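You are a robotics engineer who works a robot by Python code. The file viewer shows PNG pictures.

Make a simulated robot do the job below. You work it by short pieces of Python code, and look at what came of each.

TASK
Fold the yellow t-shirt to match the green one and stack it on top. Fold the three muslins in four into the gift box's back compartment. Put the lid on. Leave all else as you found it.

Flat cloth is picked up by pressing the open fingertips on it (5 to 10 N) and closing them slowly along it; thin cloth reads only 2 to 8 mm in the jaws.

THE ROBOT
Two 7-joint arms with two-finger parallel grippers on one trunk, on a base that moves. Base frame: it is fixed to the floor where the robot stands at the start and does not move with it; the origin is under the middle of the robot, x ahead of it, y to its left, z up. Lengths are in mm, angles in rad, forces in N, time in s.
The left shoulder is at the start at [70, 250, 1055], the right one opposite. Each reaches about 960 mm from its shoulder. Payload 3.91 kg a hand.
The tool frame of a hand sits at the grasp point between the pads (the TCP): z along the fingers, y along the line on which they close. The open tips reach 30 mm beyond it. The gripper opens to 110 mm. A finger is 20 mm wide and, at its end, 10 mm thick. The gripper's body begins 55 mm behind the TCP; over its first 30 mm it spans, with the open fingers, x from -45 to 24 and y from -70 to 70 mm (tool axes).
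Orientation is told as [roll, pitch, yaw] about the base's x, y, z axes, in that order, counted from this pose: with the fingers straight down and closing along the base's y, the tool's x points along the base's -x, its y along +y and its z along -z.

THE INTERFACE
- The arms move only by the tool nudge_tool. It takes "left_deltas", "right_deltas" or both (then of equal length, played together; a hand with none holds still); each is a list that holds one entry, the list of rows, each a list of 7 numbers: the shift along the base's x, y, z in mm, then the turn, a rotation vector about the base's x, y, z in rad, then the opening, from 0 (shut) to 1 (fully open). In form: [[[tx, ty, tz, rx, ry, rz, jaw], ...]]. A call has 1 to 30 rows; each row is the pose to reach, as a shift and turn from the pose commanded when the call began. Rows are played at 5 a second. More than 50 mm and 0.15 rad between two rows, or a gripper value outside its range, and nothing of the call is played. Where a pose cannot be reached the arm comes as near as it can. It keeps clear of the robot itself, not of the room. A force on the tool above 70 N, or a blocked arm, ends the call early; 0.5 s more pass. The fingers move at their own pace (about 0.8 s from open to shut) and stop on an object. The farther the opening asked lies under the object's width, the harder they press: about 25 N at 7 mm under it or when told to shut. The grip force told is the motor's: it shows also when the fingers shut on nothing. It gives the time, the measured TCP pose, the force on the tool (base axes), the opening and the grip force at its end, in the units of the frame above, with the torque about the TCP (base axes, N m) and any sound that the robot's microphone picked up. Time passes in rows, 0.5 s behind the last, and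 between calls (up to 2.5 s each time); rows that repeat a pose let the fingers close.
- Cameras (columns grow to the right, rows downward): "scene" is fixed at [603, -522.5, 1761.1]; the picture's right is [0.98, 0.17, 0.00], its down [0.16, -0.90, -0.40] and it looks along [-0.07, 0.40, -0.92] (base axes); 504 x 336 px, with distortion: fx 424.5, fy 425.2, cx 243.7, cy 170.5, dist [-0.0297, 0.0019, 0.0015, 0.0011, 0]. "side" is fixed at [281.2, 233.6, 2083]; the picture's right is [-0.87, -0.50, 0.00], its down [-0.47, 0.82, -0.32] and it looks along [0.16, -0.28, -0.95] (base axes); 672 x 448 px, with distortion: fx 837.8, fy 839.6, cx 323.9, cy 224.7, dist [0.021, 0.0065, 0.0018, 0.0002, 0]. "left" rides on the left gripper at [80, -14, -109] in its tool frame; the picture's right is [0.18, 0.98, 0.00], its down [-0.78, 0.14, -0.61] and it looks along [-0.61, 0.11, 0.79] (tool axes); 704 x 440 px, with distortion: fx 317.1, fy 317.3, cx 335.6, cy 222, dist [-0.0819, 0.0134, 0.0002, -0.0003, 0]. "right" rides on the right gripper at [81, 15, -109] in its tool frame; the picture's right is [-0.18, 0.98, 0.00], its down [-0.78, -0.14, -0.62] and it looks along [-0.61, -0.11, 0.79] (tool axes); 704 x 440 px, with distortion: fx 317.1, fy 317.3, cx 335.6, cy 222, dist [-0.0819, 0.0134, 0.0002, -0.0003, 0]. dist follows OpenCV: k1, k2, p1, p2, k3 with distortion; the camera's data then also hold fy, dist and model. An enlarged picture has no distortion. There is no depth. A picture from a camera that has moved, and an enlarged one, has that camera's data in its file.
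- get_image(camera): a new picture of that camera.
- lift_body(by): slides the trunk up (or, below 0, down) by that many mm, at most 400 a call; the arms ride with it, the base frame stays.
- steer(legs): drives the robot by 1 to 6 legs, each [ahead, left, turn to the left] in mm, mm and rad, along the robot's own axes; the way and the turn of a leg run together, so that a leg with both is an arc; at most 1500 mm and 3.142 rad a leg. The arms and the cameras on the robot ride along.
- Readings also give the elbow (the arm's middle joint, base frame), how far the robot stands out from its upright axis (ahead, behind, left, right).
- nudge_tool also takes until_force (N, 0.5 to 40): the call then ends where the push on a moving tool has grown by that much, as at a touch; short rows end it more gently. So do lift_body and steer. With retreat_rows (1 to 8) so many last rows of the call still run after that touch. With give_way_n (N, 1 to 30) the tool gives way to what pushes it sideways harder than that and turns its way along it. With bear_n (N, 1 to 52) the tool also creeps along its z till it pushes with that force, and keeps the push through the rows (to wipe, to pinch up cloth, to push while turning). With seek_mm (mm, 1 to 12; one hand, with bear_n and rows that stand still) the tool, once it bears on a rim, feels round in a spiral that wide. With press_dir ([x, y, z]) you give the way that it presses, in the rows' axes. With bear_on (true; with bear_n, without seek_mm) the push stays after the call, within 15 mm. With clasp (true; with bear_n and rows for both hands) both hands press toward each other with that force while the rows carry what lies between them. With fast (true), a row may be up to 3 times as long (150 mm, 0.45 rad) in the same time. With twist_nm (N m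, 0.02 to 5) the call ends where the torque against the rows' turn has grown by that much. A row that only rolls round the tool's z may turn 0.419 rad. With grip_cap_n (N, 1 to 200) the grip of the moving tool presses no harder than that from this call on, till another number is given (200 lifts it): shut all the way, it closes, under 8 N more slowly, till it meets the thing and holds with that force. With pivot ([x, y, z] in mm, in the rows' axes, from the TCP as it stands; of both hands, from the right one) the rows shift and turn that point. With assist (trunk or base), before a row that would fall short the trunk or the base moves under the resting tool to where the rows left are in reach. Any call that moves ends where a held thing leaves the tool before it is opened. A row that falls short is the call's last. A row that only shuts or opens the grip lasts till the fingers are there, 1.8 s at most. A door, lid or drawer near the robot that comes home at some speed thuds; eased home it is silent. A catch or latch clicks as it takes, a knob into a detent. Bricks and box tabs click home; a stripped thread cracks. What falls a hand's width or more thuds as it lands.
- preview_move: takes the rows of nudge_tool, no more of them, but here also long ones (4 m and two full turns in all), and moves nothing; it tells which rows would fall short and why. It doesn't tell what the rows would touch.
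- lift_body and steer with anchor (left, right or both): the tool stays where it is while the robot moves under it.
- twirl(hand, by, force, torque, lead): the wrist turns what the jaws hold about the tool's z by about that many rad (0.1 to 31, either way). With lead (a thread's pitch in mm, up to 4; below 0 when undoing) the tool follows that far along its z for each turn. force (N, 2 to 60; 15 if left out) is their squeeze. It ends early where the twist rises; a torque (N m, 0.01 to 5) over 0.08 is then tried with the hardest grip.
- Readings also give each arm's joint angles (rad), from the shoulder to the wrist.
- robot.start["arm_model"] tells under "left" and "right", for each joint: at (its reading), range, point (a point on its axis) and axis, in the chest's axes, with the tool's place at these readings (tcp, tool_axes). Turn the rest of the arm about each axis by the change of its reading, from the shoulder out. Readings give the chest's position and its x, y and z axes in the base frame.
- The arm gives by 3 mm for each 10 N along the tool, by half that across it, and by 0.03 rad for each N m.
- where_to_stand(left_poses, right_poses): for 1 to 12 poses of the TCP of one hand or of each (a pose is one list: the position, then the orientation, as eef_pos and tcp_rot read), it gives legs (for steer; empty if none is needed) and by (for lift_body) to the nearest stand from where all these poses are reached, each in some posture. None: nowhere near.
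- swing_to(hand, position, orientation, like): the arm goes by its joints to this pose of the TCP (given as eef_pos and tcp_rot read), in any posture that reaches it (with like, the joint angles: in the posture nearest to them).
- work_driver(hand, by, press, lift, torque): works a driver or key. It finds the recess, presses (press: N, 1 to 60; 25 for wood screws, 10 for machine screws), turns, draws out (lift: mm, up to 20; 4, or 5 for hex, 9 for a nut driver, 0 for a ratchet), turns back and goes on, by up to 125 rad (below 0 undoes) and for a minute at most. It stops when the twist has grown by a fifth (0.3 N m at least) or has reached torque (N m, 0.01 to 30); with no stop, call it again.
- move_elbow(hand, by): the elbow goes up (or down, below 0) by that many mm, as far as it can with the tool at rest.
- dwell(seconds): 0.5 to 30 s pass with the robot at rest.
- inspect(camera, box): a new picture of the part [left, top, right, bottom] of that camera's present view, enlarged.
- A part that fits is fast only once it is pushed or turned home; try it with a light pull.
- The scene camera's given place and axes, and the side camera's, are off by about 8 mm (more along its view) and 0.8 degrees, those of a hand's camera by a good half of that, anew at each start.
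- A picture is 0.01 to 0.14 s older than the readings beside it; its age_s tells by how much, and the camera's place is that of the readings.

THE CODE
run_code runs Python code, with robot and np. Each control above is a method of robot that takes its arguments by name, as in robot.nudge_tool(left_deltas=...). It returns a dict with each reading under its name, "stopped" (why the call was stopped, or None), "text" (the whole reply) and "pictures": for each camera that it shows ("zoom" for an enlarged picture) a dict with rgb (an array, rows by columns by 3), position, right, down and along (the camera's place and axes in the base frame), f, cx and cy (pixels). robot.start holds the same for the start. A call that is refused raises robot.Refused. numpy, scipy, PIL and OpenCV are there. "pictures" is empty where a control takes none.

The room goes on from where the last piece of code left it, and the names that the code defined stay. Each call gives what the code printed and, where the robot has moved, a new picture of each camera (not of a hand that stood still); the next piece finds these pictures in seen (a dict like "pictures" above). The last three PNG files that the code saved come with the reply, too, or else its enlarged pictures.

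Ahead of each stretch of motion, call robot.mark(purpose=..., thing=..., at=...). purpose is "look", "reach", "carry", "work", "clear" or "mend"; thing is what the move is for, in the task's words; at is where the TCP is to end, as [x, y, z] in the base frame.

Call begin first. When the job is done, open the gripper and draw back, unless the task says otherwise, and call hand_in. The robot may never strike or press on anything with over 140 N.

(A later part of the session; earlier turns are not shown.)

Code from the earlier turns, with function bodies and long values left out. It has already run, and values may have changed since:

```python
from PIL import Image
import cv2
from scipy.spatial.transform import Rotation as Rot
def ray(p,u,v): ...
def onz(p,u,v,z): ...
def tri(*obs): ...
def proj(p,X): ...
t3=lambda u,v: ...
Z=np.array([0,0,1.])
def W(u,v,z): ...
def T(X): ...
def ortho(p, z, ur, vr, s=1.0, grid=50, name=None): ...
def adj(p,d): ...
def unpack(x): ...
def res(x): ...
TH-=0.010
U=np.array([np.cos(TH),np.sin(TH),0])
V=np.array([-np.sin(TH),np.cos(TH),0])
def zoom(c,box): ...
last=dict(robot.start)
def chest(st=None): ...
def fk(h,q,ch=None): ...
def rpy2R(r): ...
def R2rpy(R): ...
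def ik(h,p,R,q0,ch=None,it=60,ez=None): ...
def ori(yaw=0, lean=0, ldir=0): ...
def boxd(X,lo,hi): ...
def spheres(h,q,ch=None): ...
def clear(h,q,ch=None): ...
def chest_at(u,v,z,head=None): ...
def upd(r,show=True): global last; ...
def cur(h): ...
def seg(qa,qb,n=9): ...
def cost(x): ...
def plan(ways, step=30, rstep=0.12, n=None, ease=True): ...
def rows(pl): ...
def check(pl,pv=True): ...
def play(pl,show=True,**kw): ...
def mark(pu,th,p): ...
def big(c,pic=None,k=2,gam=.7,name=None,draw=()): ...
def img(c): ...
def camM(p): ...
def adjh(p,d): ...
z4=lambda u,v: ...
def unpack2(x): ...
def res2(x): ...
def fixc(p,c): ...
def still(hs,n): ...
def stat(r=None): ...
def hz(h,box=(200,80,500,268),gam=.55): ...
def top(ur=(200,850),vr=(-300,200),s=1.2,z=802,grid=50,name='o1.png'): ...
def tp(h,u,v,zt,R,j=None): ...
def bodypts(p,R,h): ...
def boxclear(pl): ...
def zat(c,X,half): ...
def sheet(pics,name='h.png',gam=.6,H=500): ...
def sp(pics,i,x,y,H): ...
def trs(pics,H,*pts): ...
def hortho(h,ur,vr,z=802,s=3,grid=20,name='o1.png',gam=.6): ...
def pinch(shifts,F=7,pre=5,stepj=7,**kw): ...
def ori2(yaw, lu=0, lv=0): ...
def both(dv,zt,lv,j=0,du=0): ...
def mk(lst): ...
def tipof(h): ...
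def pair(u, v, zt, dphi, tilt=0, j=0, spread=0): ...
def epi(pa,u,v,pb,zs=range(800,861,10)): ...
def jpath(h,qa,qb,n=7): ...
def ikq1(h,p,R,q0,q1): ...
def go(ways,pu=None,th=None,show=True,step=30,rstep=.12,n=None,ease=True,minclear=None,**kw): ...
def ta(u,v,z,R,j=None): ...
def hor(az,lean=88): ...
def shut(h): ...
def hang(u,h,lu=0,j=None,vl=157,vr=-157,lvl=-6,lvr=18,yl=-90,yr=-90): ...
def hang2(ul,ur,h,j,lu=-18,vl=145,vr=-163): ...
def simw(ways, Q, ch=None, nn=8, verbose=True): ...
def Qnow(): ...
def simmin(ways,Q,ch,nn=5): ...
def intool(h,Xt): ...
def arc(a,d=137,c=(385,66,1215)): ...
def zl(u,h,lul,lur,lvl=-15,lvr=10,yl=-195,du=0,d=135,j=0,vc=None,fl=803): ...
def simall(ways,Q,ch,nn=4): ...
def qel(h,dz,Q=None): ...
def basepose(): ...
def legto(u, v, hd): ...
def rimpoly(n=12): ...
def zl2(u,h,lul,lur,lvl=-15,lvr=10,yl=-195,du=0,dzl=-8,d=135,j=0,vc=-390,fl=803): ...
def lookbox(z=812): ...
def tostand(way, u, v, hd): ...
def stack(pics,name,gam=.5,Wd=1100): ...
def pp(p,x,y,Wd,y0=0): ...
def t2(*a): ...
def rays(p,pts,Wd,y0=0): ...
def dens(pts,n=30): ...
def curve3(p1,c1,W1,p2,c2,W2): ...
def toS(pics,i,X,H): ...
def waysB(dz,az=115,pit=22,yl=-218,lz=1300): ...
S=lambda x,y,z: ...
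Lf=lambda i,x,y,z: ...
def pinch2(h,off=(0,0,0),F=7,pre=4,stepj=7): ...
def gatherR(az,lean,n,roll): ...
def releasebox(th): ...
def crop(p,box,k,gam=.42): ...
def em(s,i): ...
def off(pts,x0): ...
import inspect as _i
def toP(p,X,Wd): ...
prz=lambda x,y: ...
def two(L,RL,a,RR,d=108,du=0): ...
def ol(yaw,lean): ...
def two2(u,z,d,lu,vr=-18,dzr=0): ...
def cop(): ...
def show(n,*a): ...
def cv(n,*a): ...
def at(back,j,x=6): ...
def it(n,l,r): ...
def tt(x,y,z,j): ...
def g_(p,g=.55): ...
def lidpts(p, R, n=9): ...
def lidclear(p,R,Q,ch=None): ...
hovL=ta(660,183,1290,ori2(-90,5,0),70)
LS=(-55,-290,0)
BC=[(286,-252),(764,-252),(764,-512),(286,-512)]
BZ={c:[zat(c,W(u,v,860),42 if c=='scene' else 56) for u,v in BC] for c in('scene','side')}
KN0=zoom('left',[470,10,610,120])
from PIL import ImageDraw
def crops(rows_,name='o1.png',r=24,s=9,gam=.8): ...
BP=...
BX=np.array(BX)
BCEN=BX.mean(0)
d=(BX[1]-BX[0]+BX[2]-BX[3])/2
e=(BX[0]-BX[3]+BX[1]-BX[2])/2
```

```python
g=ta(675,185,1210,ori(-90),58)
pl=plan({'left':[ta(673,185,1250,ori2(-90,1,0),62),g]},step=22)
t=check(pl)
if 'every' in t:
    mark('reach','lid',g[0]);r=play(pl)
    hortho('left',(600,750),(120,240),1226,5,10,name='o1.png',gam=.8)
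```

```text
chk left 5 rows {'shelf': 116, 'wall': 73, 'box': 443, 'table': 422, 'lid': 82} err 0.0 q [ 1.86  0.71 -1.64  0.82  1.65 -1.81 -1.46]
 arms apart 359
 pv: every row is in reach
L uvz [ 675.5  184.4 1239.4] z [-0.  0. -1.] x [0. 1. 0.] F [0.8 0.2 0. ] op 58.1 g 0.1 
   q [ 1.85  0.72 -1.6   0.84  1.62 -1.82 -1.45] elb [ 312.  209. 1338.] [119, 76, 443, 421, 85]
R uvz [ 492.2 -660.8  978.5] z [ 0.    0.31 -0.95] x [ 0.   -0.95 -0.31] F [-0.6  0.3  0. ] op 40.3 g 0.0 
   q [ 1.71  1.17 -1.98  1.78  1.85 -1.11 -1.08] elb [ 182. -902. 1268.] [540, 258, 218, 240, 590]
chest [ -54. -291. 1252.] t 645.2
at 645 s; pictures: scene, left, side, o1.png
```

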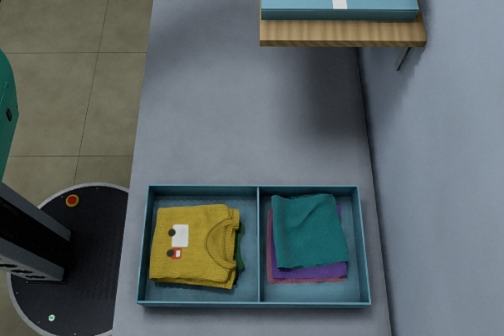

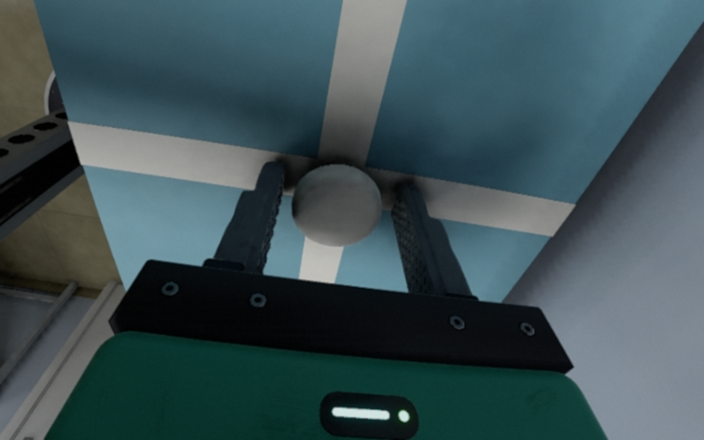

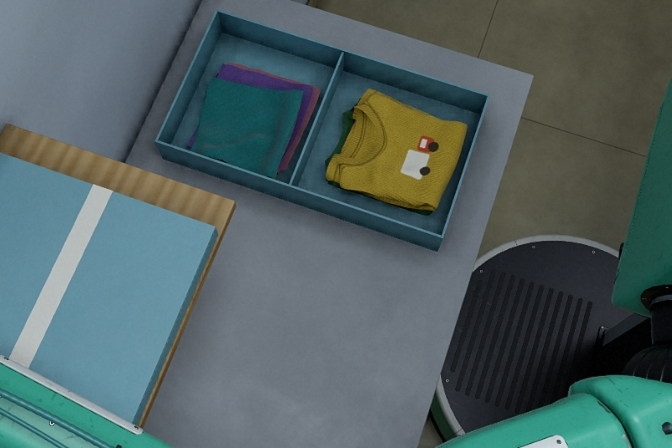

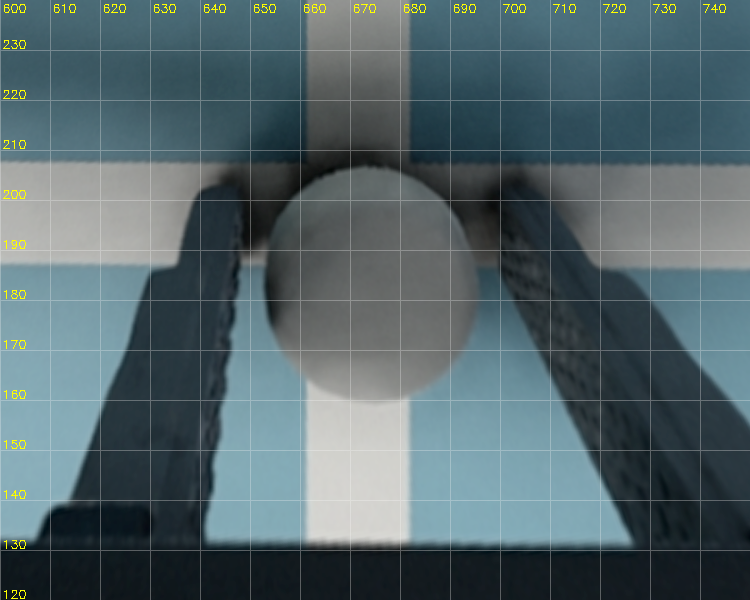

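```python
pL,RL=cur('left');F0=np.array(last['left_force']) if 'left_force' in last else None
print([k for k in last.keys()])
TQ0=np.array(last['left_wrist_torque'])
mark('reach','lid',pL)
r=play({'left':[(pL,RL,44),(pL,RL,0),(pL,RL,0),(pL,RL,0)]})
PG=img('left')
if not r['stopped']:
    mark('carry','lid',pL+Z*36-U*12)
    r=play({'left':[(pL+Z*4,RL,0),(pL+Z*13-U*1,RL,0),(pL+Z*26-U*5,RL,0),(pL+Z*36-U*12,RL,0)]})
print(TQ0,last['left_wrist_torque'])
sheet([zoom('scene',[240,0,440,60]),zat('side',W(536,-60,1220),90)],H=500,gam=.8,name='o1.png')
```

```text
['stopped', 'text', 't', 'left_eef_pos', 'left_tcp_rot', 'left_ft_force', 'left_wrist_torque', 'left_opening', 'left_gripper_force', 'left_joint angles', 'left_elbow', 'right_eef_pos', 'right_tcp_rot', 'right_ft_force', 'right_wrist_torque', 'right_opening', 'right_gripper_force', 'right_joint angles', 'right_elbow', 'trunk travel left (down, up)', 'robot x, y, heading', 'stands out', 'chest position', 'chest axes', 'pictures', 'arm_model', "left joints allow a turn about the tool's z of", "right joints allow a turn about the tool's z of", 'left_mean force', 'right_mean force', 'left hand out of reach, approached as far as the arm can', 'right hand out of reach, approached as far as the arm can', 'stopped in row 4 (right hand)']
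L uvz [ 675.3  184.8 1239.6] z [-0.    0.01 -1.  ] x [0. 1. 0.] F [ 0.6  0.  -0.5] op 41.0 g 25.0 
   q [ 1.85  0.72 -1.6   0.84  1.62 -1.83 -1.45] elb [ 312.  209. 1338.] [120, 77, 443, 421, 86]
R uvz [ 492.3 -660.7  978.4] z [ 0.    0.31 -0.95] x [ 0.   -0.95 -0.31] F [-0.4 -0.   0. ] op 40.3 g 0.1 
   q [ 1.7   1.17 -1.98  1.78  1.85 -1.11 -1.08] elb [ 182. -902. 1268.] [540, 259, 217, 240, 590]
chest [ -54. -291. 1252.] t 646.3
L uvz [ 663.   184.5 1275.9] z [ 0. -0. -1.] x [ 0.  1. -0.] F [ 0.8  0.5 -2.3] op 41.0 g 25.2 
   q [ 1.91  0.73 -1.61  0.85  1.64 -1.87 -1.44] elb [ 305.  211. 1356.] [155, 89, 443, 425, 121]
R uvz [ 492.  -660.5  978.7] z [ 0.    0.31 -0.95] x [ 0.   -0.95 -0.31] F [-0.4  0.2  0.2] op 40.3 g 0.1 
   q [ 1.7   1.17 -1.98  1.78  1.85 -1.11 -1.08] elb [ 182. -902. 1268.] [540, 259, 217, 240, 590]
chest [ -55. -290. 1252.] t 647.5
[-0.02  0.12 -0.02] [-0.07, 0.11, -0.02]
at 648 s; pictures: scene, left, side, o1.png
```

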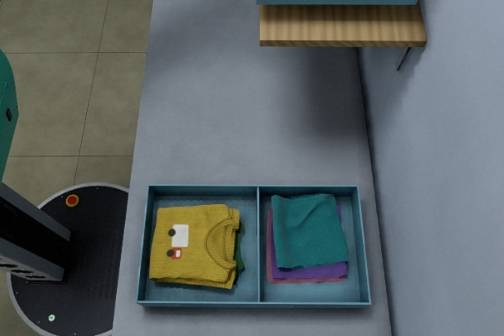

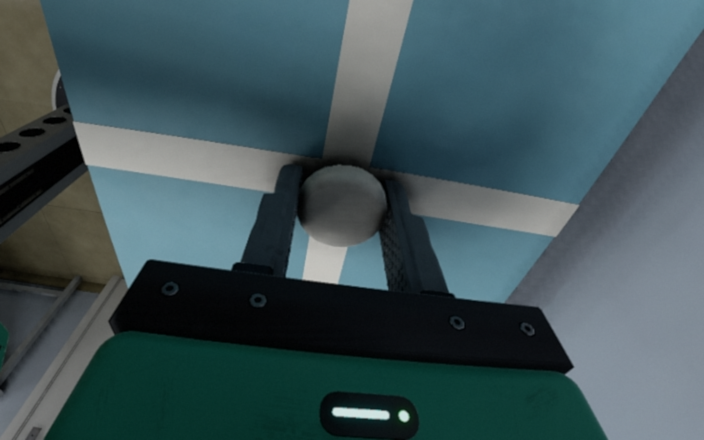

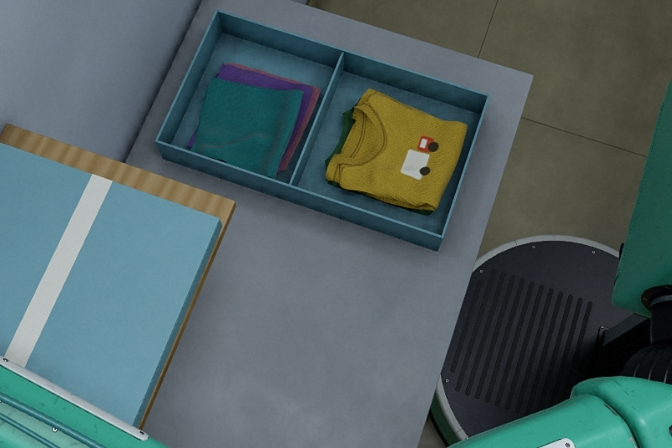

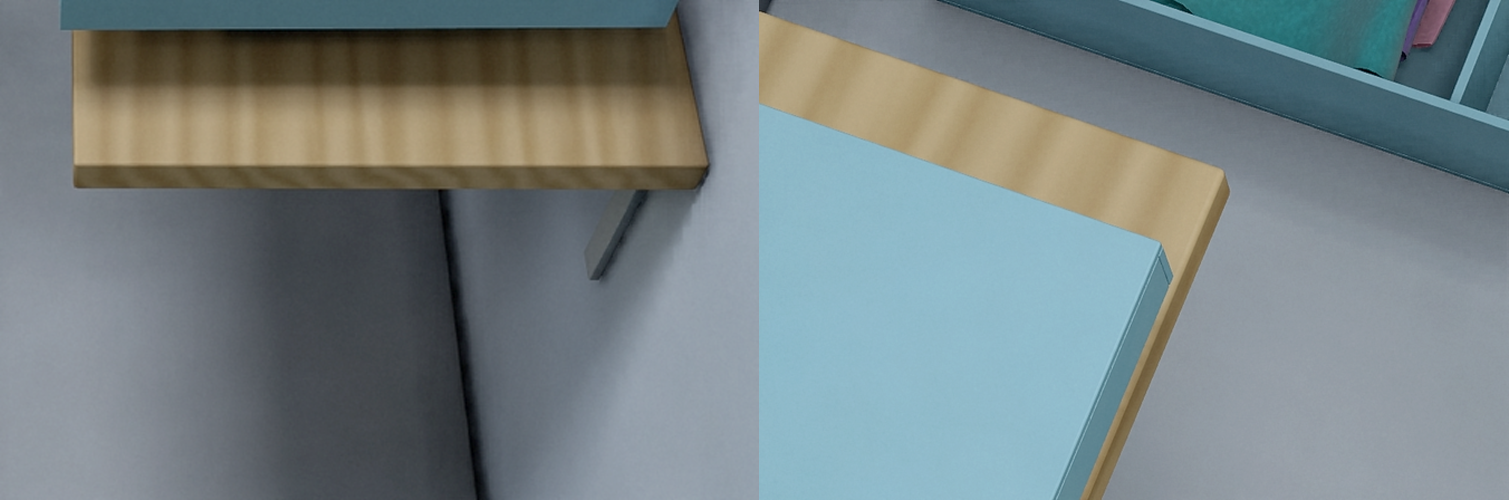

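```python
def lidpts(p,R,n=9):
    P=np.array([[x,y,z] for x in np.linspace(-247,247,2*n) for y in np.linspace(-137,137,n) for z in (33,63)])
    return p+P@R.T
w={'left':[ta(570,120,1256,ori(-102),0),ta(485,-75,1252,ori(-142),0),ta(503,-295,1205,ori(-174),0),ta(523,-378,1050,ori(-180),0),ta(526,-383,917,ori(-180),0)]}
pl=plan(w,step=30,rstep=.09);t=check(pl)
Q=Qnow();m={}
for p,R,j in pl['left']:
    Q['left'],e=ik('left',p,R,Q['left'],it=15);o=lidclear(p,R,Q)
    for k,v in o.items(): m[k]=min(m.get(k,1e9),v)
print(m,clear('left',Q['left']),T(fk('left',Q['left'])[2][3]).round())
```

```text
chk left 33 rows {'shelf': 32, 'wall': 97, 'box': 130, 'table': 201, 'lid': 42} err 0.0 q [ 1.47  0.06 -1.73  1.34  1.51 -1.38 -1.84]
 arms apart 184
 pv: every row is in reach
{'shelf': 5, 'wall': 25, 'box': 13, 'left': 107, 'right': 124} {'shelf': 32, 'wall': 184, 'box': 130, 'table': 201, 'lid': 44} [ 410.  -38. 1207.]
at 648 s; pictures: scene, side
```

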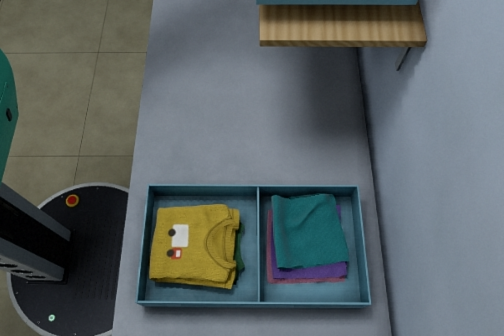

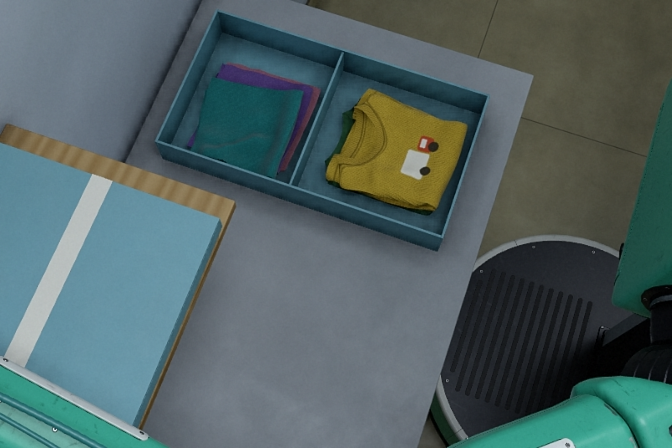

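```python
w={'left':[ta(570,120,1256,ori(-102),0),ta(485,-75,1256,ori(-142),0),ta(503,-300,1238,ori(-174),0),ta(521,-378,1100,ori(-180),0),ta(526,-383,917,ori(-180),0)]}
pl=plan(w,step=35,rstep=.1);t=check(pl)
Q=Qnow();m={}
for p,R,j in pl['left']:
    Q['left'],e=ik('left',p,R,Q['left'],it=15);o=lidclear(p,R,Q)
    for k,v in o.items(): m[k]=min(m.get(k,1e9),v)
print(m)
if 'every' in t and m['shelf']>=25 and len(pl['left'])<=30:
    mark('carry','lid',pl['left'][-1][0]);r=play(pl)
```

```text
chk left 30 rows {'shelf': 32, 'wall': 99, 'box': 130, 'table': 201, 'lid': 43} err 0.0 q [ 1.47  0.06 -1.74  1.34  1.51 -1.38 -1.84]
 arms apart 184
 pv: every row is in reach
{'shelf': 30, 'wall': 26, 'box': 13, 'left': 107, 'right': 121}
L uvz [ 526.1 -382.7  947. ] z [ 0.  0. -1.] x [1. 0. 0.] F [ 1.1  0.2 -2.4] op 41.0 g 25.3 
   q [ 1.49  0.06 -1.76  1.36  1.53 -1.36 -1.83] elb [ 410.  -36. 1217.] [34, 187, 133, 204, 43]
R uvz [ 492.1 -661.4  978.1] z [ 0.    0.31 -0.95] x [ 0.   -0.95 -0.31] F [-0.2  0.   0.3] op 40.3 g 0.1 
   q [ 1.7   1.17 -1.97  1.78  1.84 -1.12 -1.08] elb [ 182. -902. 1266.] [541, 258, 218, 241, 591]
chest [ -54. -293. 1251.] t 654.6
at 655 s; pictures: scene, left, side
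```

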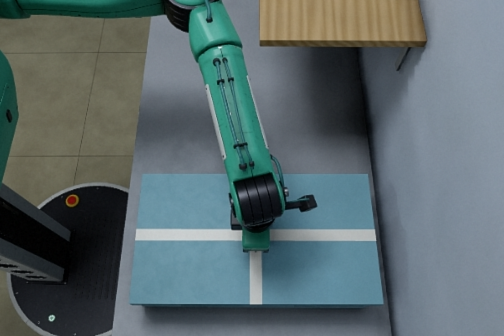

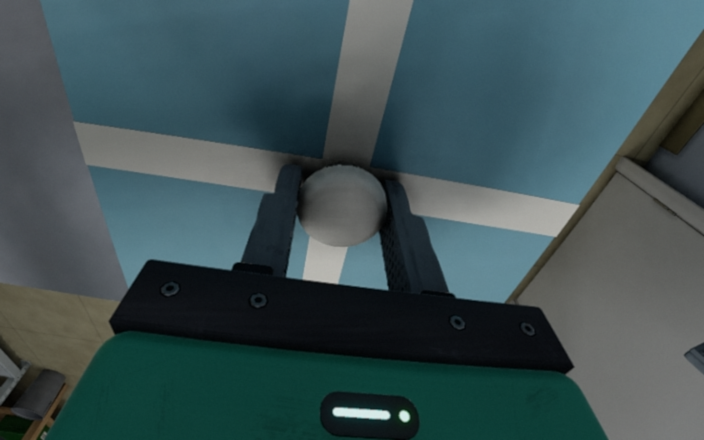

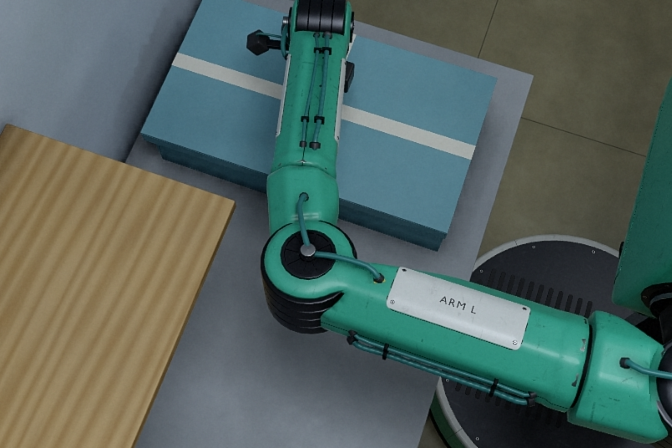

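```python
LCN=[(BCEN[0]+a*246.5,BCEN[1]+b*136) for a,b in((-1,1),(1,1),(1,-1),(-1,-1))]
def lidzoom(z,r=24,s=9):
    Z_={c:[zat(c,W(u,v,z),42 if c=='scene' else 56) for u,v in LCN] for c in('scene','side')}
    crops([[(p,proj(p,W(u,v,z))[0]) for p,(u,v) in zip(Z_[c],LCN)] for c in('scene','side')],r=r,s=s)
    return Z_
LZ=lidzoom(912,36,6)
Image.fromarray(g_(img('right'),.7)).save('o2.png')
```

```text
Traceback (most recent call last):
  File "code300", line 7, in <module>
    LZ=lidzoom(912,36,6)
  File "code300", line 5, in lidzoom
    crops([[(p,proj(p,W(u,v,z))[0]) for p,(u,v) in zip(Z_[c],LCN)] for c in('scene','side')],r=r,s=s)
    ~~~~~^^^^^^^^^^^^^^^^^^^^^^^^^^^^^^^^^^^^^^^^^^^^^^^^^^^^^^^^^^^^^^^^^^^^^^^^^^^^^^^^^^^^^^^^^^^^
  File "code293", line 9, in crops
    lo,hi=np.percentile(im,[.5,99.5]);im=np.clip((im-lo)/(hi-lo+1e-6),0,1)**gam*235+10
          ~~~~~~~~~~~~~^^^^^^^^^^^^^^
IndexError: index -1 is out of bounds for axis 0 with size 0
at 655 s; pictures: 1291_zoom.png, 1293_zoom.png, 1295_zoom.png
```

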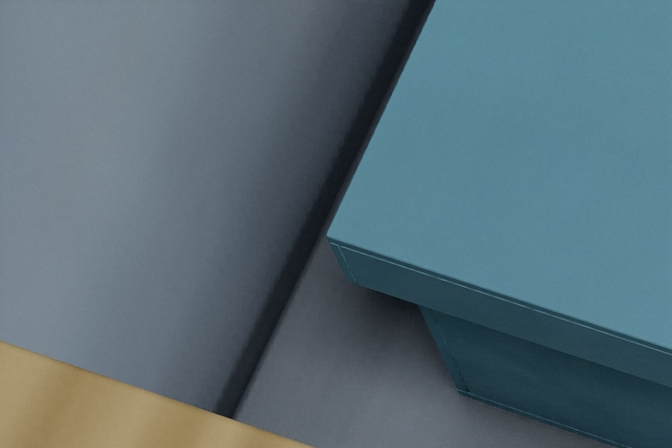

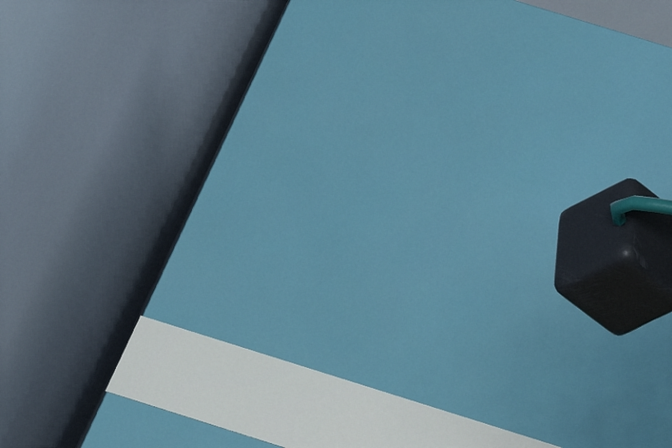

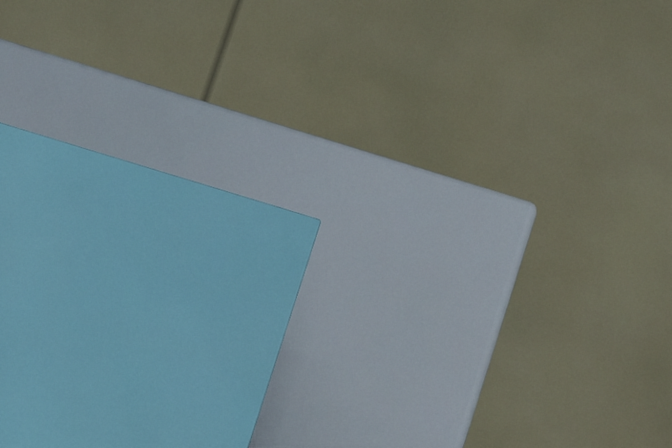

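```python
def lidzoom(z,r=24,s=9):
    Z_={c:[zat(c,W(u,v,z),42 if c=='scene' else 56) for u,v in LCN] for c in('scene','side')}
    crops([[(p,np.clip(proj(p,W(u,v,z))[0],0,[660,440])) for p,(u,v) in zip(Z_[c],LCN)] for c in('scene','side')],r=r,s=s)
    return Z_
LZ=lidzoom(912,30,8)
Image.fromarray(g_(img('right'),.7)).save('o2.png')
```

```text
at 655 s; pictures: o1.png, o2.png
```

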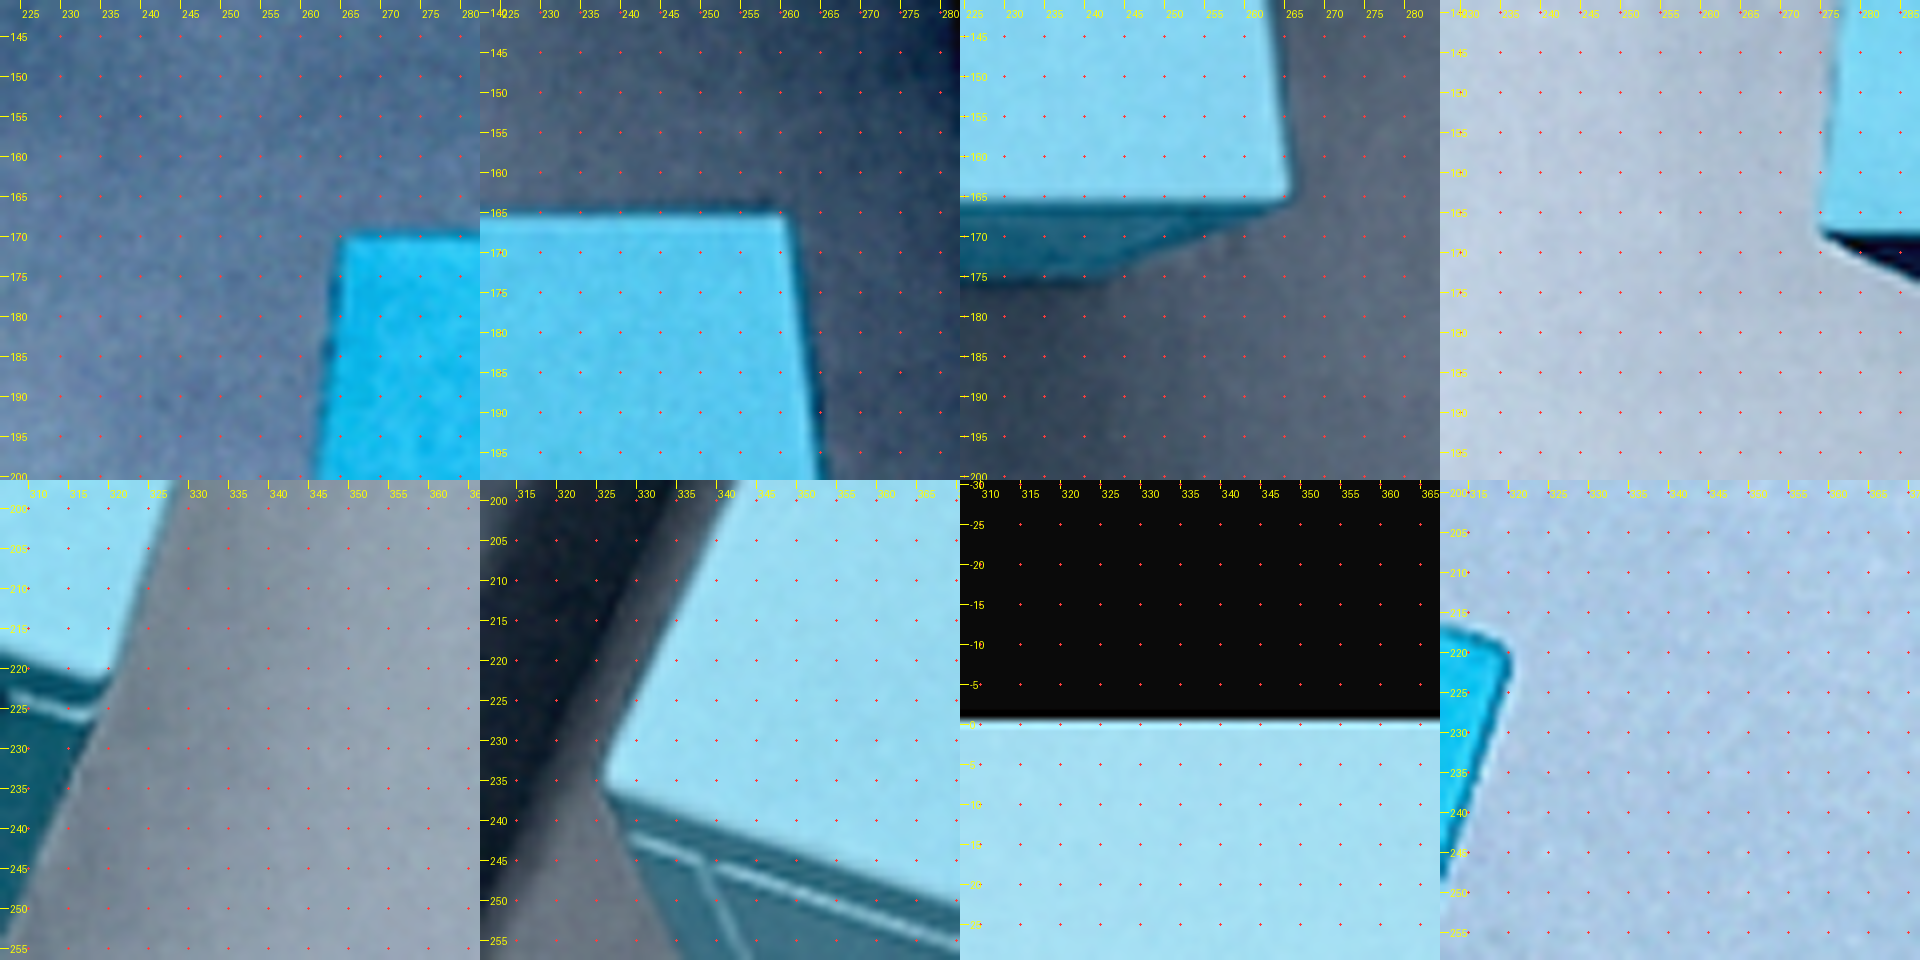

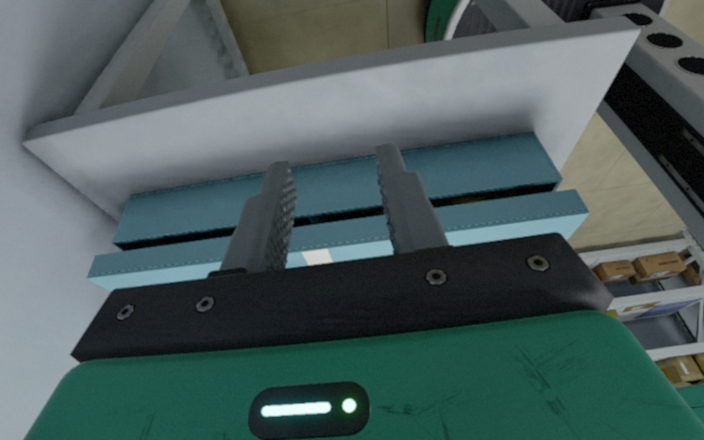

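```python
from scipy.optimize import least_squares
def fitrect(Z_,P,x0):
    def pts(x):
        R=Rot.from_euler('xyz',x[3:6],degrees=True).as_matrix()
        return [x[:3]+R@[a*x[6]/2,b*x[7]/2,0] for a,b in((-1,1),(1,1),(1,-1),(-1,-1))]
    def f(x):
        X=pts(x);return np.concatenate([proj(Z_[c][i],W(*X[i]))[0]-P[c][i] for c in P for i in range(4) if P[c][i] is not None])
    s=least_squares(f,x0);print(s.x.round(2),'rms px',np.sqrt((s.fun**2).mean()).round(2));return s.x,np.array(pts(s.x))
xb,Pb=fitrect(BZ,BP,np.r_[BCEN,0,0,0,479,259])
LP={'scene':[(264.3,169.5),(261.3,164.7),(266.4,165.8),(274.5,169.8)],'side':[(320.3,222.5),(325.2,236.0),None,(321.3,219.3)]}
xl,Pl=fitrect(LZ,LP,np.r_[BCEN[:2],912,0,0,0,493,272])
print((xl-xb).round(2));print((Pl-Pb).round(1))
for i in(0,1,3): print(t2((LZ['scene'][i],*LP['scene'][i]),(LZ['side'][i],*LP['side'][i])))
```

```text
[ 525.32 -382.62  867.77   -0.23    0.11   -0.07  479.06  259.47] rms px 0.7
[ 530.01 -381.46  911.27    0.09    0.34    0.26  492.18  272.86] rms px 0.4
[ 4.7   1.16 43.5   0.32  0.24  0.33 13.12 13.39]
[[-2.6  6.4 45.3]
 [10.5  9.3 43.2]
 [12.  -4.1 41.7]
 [-1.1 -6.9 43.8]]
(array([ 283.2, -246.1,  912.8]), [0.1, 0.1])
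(array([ 775.6, -243.9,  910.1]), [0.1, 0.1])
(array([ 284.7, -518.9,  913. ]), [0.0, 0.0])
at 655 s; pictures: none, as the robot has not moved
```

```python
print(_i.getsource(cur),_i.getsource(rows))
pL,RL=cur('left')
dR=Rot.from_rotvec(np.radians(-0.32*U-0.24*V-0.33*Z)).as_matrix()
c=pL+RL[:,2]*36
tgt=c+(-4.7*U-1.2*V-11*Z)+dR@(pL-c);R1=dR@RL
mid=pL+(tgt-pL)*.7+Z*2
mark('carry','lid',tgt)
r=play({'left':[(mid,R1,0),(tgt,R1,0)]})
LZ=lidzoom(900.3,24,9)
```

```text
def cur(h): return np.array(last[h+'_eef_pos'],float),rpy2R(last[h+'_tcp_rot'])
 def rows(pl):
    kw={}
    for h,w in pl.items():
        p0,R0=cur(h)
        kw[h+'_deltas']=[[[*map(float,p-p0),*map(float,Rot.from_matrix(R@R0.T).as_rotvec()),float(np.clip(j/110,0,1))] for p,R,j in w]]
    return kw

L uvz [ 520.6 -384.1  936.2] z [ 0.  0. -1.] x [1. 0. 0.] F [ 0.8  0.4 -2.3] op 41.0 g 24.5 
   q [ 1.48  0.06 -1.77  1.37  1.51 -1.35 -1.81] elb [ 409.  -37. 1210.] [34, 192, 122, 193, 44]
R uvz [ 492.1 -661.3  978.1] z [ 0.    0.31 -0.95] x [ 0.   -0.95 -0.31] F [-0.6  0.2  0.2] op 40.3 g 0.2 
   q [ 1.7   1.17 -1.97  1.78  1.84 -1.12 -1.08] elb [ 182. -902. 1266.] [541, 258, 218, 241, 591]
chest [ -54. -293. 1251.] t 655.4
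at 655 s; pictures: scene, left, side, o1.png
```

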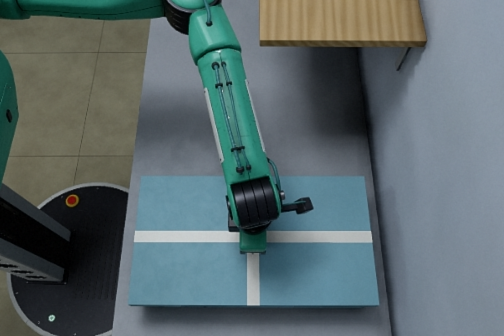

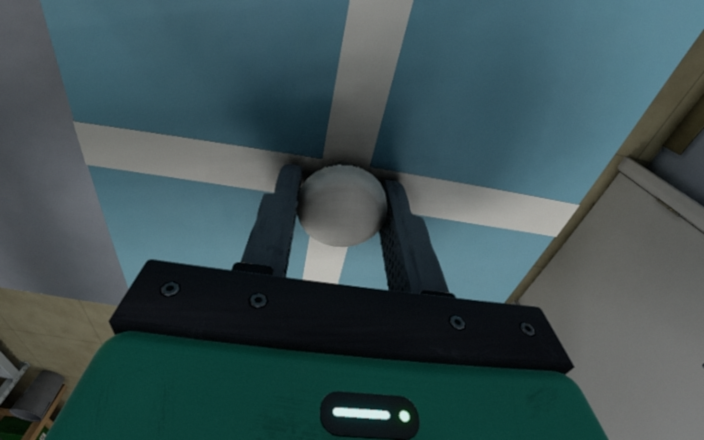

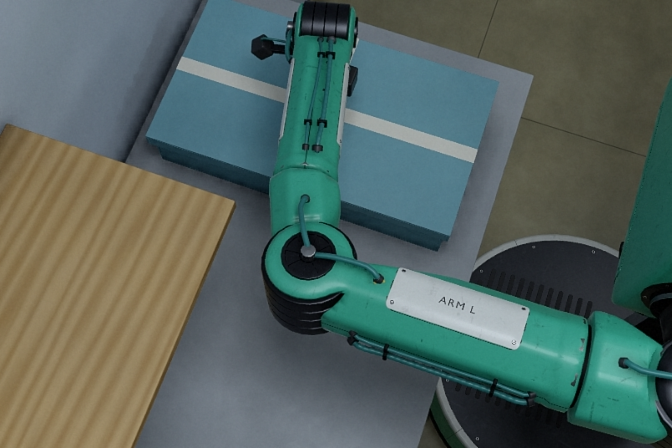

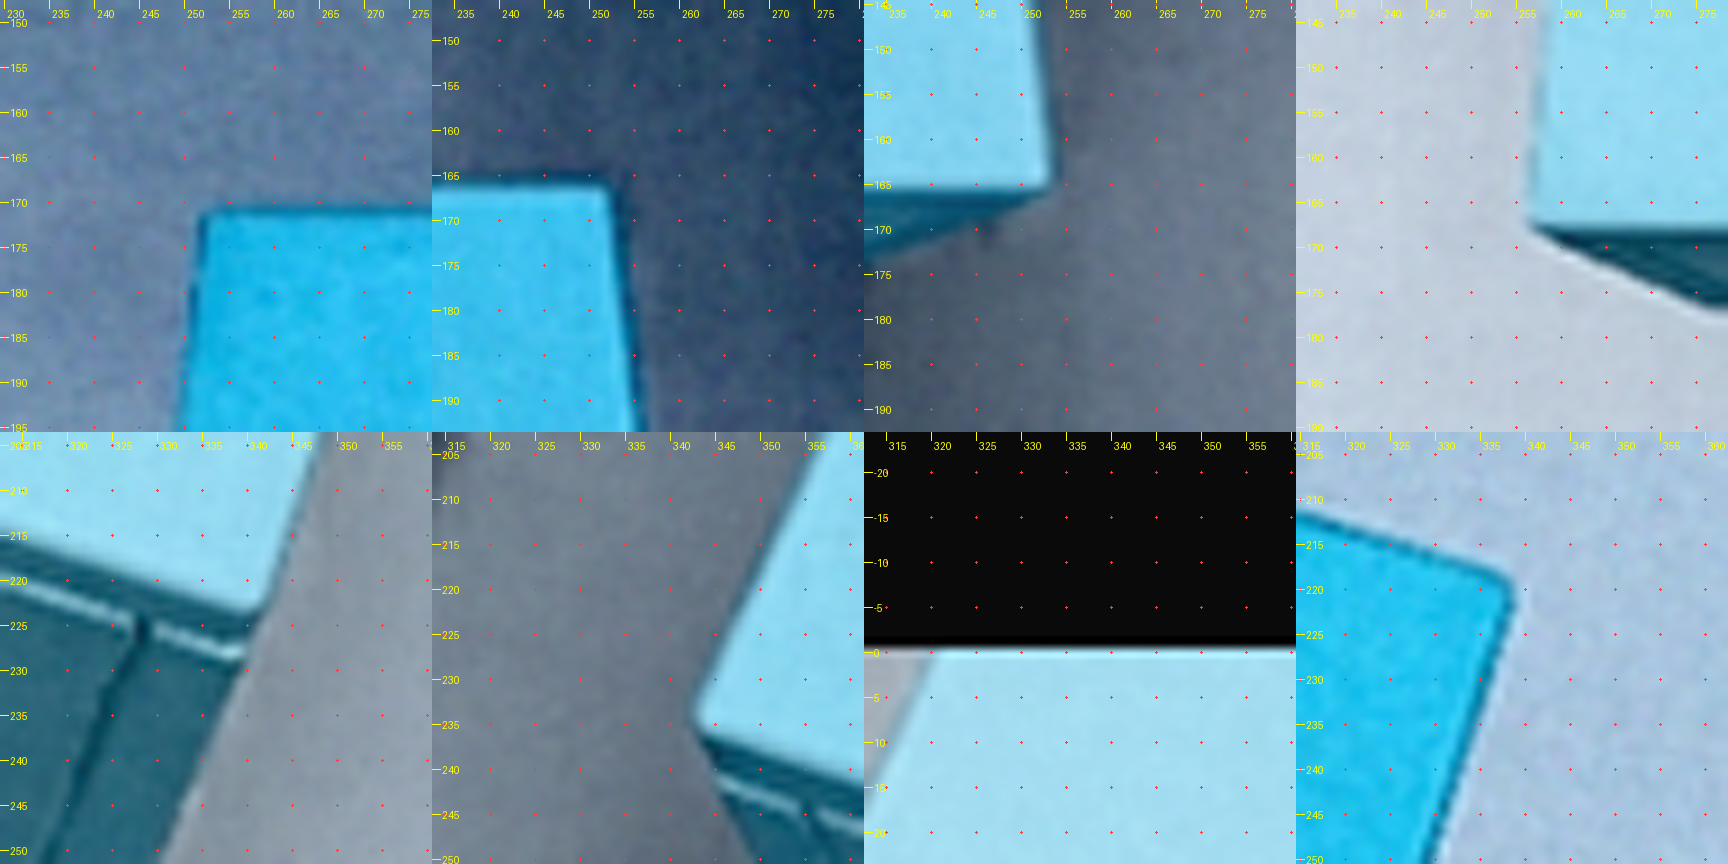

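```python
LP={'scene':[(251.8,170.5),(252.6,165.7),(253.6,165.8),(256.2,168.0)],'side':[(341.5,224.2),(341.8,236.0),None,(339.5,218.7)]}
xl,Pl=fitrect(LZ,LP,np.r_[BCEN[:2],900,0,0,0,493,272])
print((xl-xb).round(2));print((Pl-Pb).round(1))
print(last['left_ft_force'],last['left_wrist_torque'])
```

```text
[ 524.92 -382.17  901.01    0.06    0.37    0.24  492.01  272.53] rms px 0.66
[-0.4   0.45 33.24  0.29  0.26  0.31 12.95 13.06]
[[-7.6  5.7 35. ]
 [ 5.3  8.3 32.8]
 [ 6.8 -4.8 31.4]
 [-6.1 -7.4 33.7]]
[0.7, 0.5, -2.3] [-0.05, 0.11, -0.01]
at 655 s; pictures: none, as the robot has not moved
```

```python
print(last['left_tcp_rot'],TH)
ry=np.radians(-0.2)
d=0.3*U-0.4*V
mark('work','lid',cur('left')[0]-Z*29)
r=upd(robot.nudge_tool(left_deltas=[[[*map(float,d-Z*k),0,0,ry,0] for k in (2,5,8,11,14)]],until_force=3))
print(r['stopped'],r['left_tcp_rot'],r['left_wrist_torque'])
Image.fromarray(g_(img('right'),.7)).save('o2.png')
```

```text
[-0.002, 0.002, -2.976] 0.1638785621740031
L uvz [ 521.7 -384.9  922.4] z [ 0.01  0.   -1.  ] x [ 1.   -0.01  0.01] F [ 0.7  0.9 -2.5] op 41.0 g 25.2 
   q [ 1.46  0.05 -1.78  1.36  1.49 -1.33 -1.82] elb [ 408.  -39. 1202.] [34, 192, 108, 179, 46]
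R uvz [ 492.1 -661.3  978.1] z [ 0.    0.31 -0.95] x [ 0.   -0.95 -0.31] F [-0.3  0.1  0.3] op 40.3 g 0.0 
   q [ 1.7   1.17 -1.97  1.78  1.84 -1.12 -1.08] elb [ 182. -902. 1266.] [541, 258, 218, 241, 591]
chest [ -54. -293. 1251.] t 656.8
None [-0.002, 0.009, -2.984] [-0.12, 0.08, -0.02]
at 657 s; pictures: scene, left, side, o2.png
```

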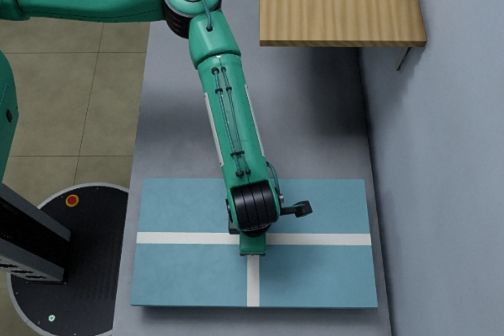

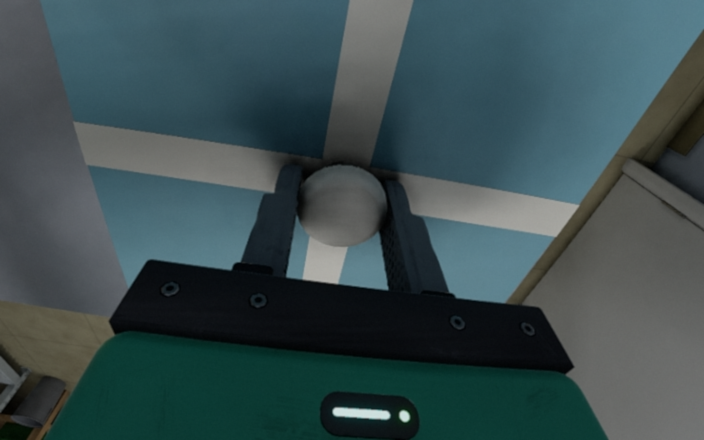

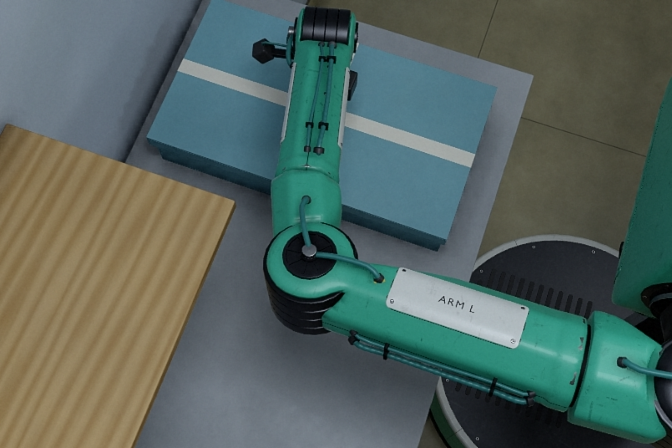

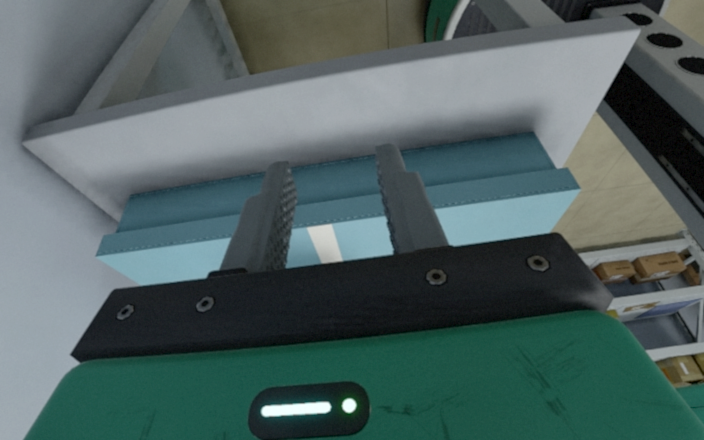

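```python
mark('work','lid',cur('left')[0]-Z*18)
r=upd(robot.nudge_tool(left_deltas=[[[0,0,-k,0,0,0,0] for k in (4,8,11,14,16,18,20,22,24,26)]],until_force=14))
print(r['text'][:900])
LZ=lidzoom(872,24,9)
Image.fromarray(g_(img('right'),.7)).save('o2.png')
```

```text
STOPPED stopped in row 10 (left hand): the force on the tool changed by as much as was asked; the commanded pose now lies on the row's line, as far along as the tool got
  > stopped in row 10 (left hand): the force on the tool changed by as much as was asked; the commanded pose now lies on the row's line, as far along as the tool got
L uvz [ 521.3 -384.6  906.1] z [ 0.01  0.   -1.  ] x [ 1.   -0.01  0.01] F [ 0.9  0.7 -0.1] op 41.0 g 25.0 
   q [ 1.43  0.05 -1.79  1.34  1.47 -1.32 -1.83] elb [ 407.  -41. 1191.] [35, 192, 92, 163, 47]
R uvz [ 491.9 -661.3  978.3] z [ 0.    0.31 -0.95] x [ 0.   -0.95 -0.31] F [-0.6  0.3  0.2] op 40.3 g 0.0 
   q [ 1.7   1.17 -1.97  1.78  1.84 -1.12 -1.08] elb [ 182. -902. 1266.] [540, 258, 218, 241, 591]
chest [ -55. -293. 1251.] t 659.3
t: 659.3
left_eef_pos: [577.1, -294.4, 906.1]
left_tcp_rot: [-0.002, 0.009, -2.984]
left_ft_force: [0.8, 0.8, -0.1]
left_wrist_torque: [-0.13, 0.07, -0.03]
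left_opening: 41.0
left_gripper_force: 25.0
left_joint angles: [1.431, 0.049, -1.787, 1.34, 1.47, -1.318, -1.827]
left_elbow: [408.1, 26.0, 1191.1]
right_eef_pos: [593.2, -572.2, 978.3]
right_tcp_rot: [-0.002, -0.314, 1.738]
right_ft_force: [-0.6, 0.2, 0.2]
right_wrist_torque: [-0.08, -0.06, -0.02]
right_opening: 40.3
right_gripper_force: 0.0
right_joint angles: [1.698, 1.169, -1.967, 1.778, 1.845, -1.119, -1.079]
right_elbow: [327.1, -860.2, 1266.0]
left joints allow a turn about the tool's z of: [1.047, -4.887]
trunk travel left (down, up): [-687.0, 253.0]
robot x, y, heading: [-10.0, -294.9, 0.163]
stands out: [690.0, 290.0, 320.0, 690.0]
chest position: [-6.2, -297.9, 1251.3]
chest axes: [[0.9868, 0.1621, -0.0039], [-0.1621, 0.986
at 659 s; pictures: scene, left, side, o1.png, o2.png
```

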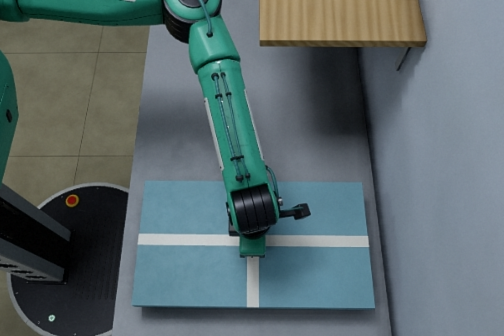

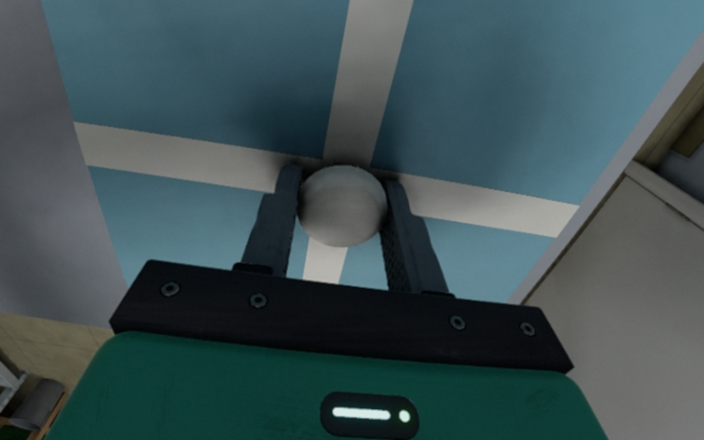

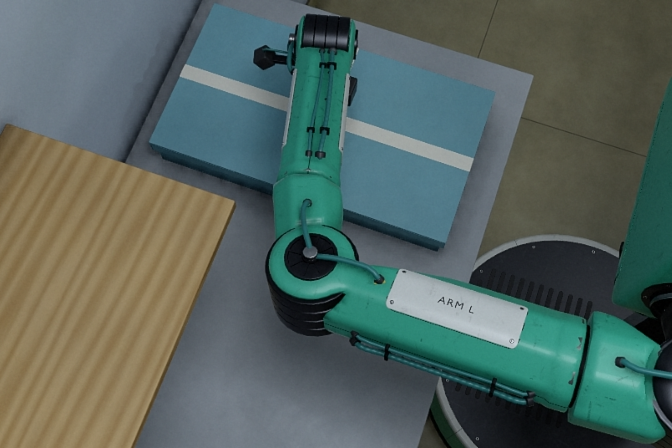

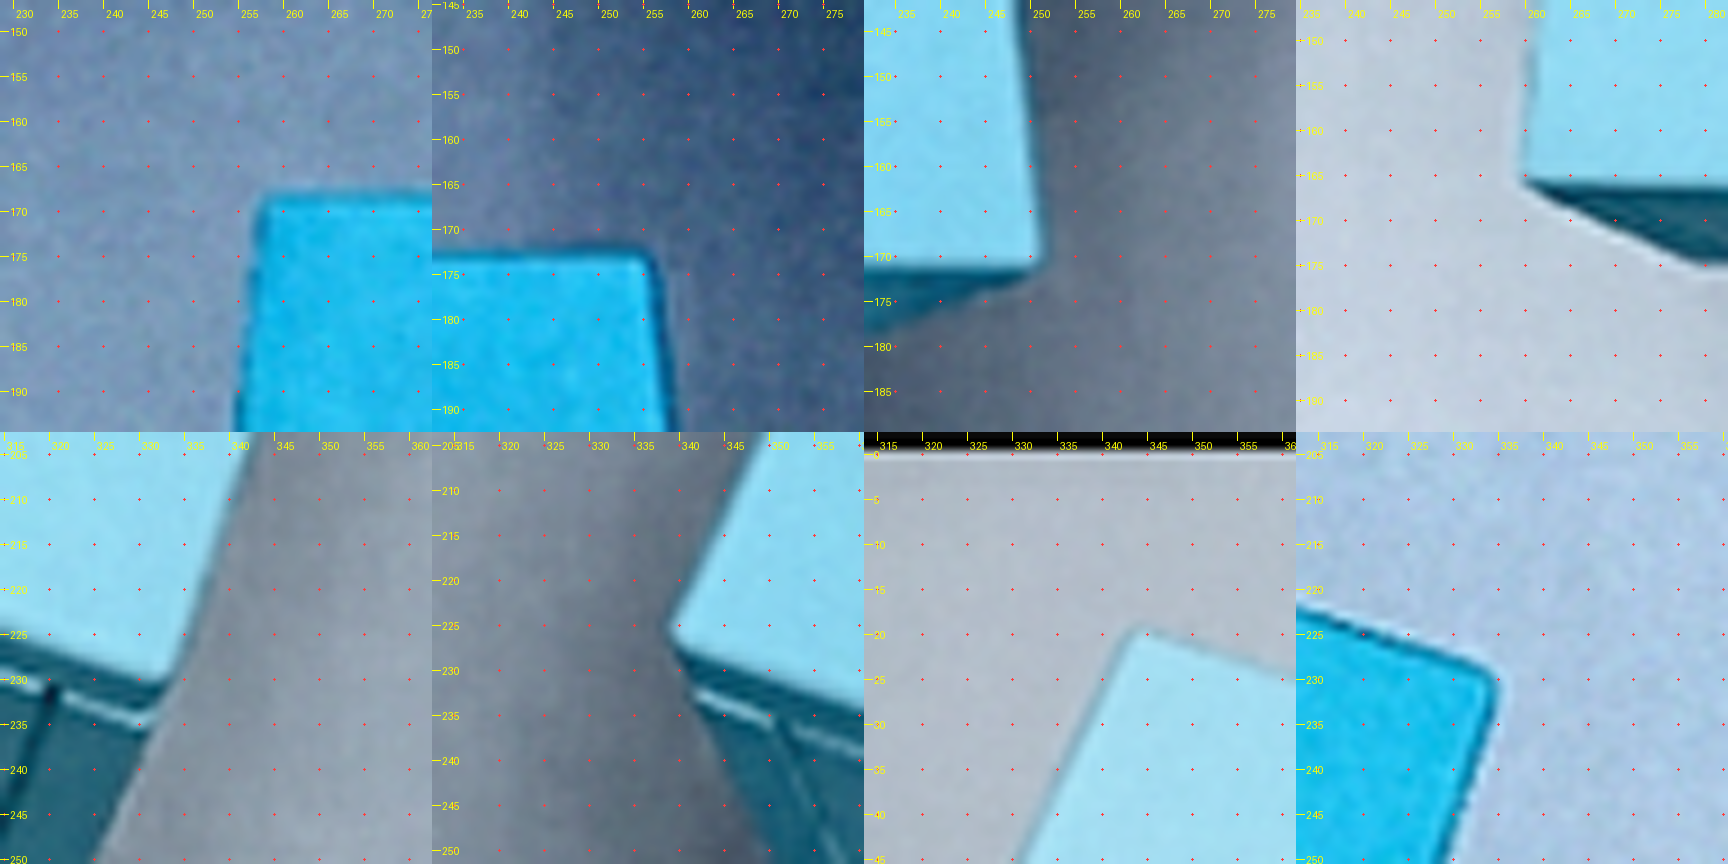

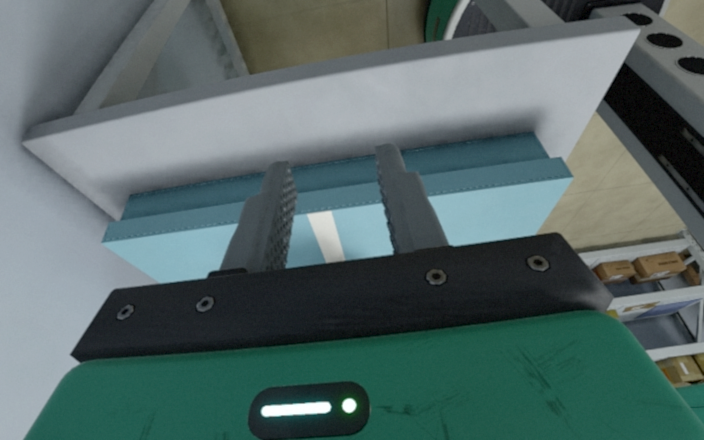

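```python
LP={'scene':[(257.2,167.7),(257.2,172.0),(251.6,171.2),(259.3,166.0)],'side':[(333.3,231.0),(338.0,226.7),(343.0,18.6),(335.8,228.8)]}
xl,Pl=fitrect(LZ,LP,np.r_[BCEN[:2],872,0,0,0,493,272])
print((xl-xb).round(2));print((Pl-Pb).round(1))
print(r['text'][900:])
```

```text
[ 525.54 -382.59  871.88   -0.18    0.1    -0.28  491.93  272.42] rms px 0.82
[ 0.23  0.02  4.11  0.06 -0.01 -0.21 12.87 12.94]
[[-5.7  7.4  4.2]
 [ 7.2  5.6  4.3]
 [ 6.1 -7.4  4. ]
 [-6.7 -5.5  4. ]]
8, 0.0018], [0.0041, -0.0012, 1.0]]
stopped in row 10 (left hand): the force on the tool changed by as much as was asked; the commanded pose now lies on the row's line, as far along as the tool got
at 659 s; pictures: none, as the robot has not moved
```

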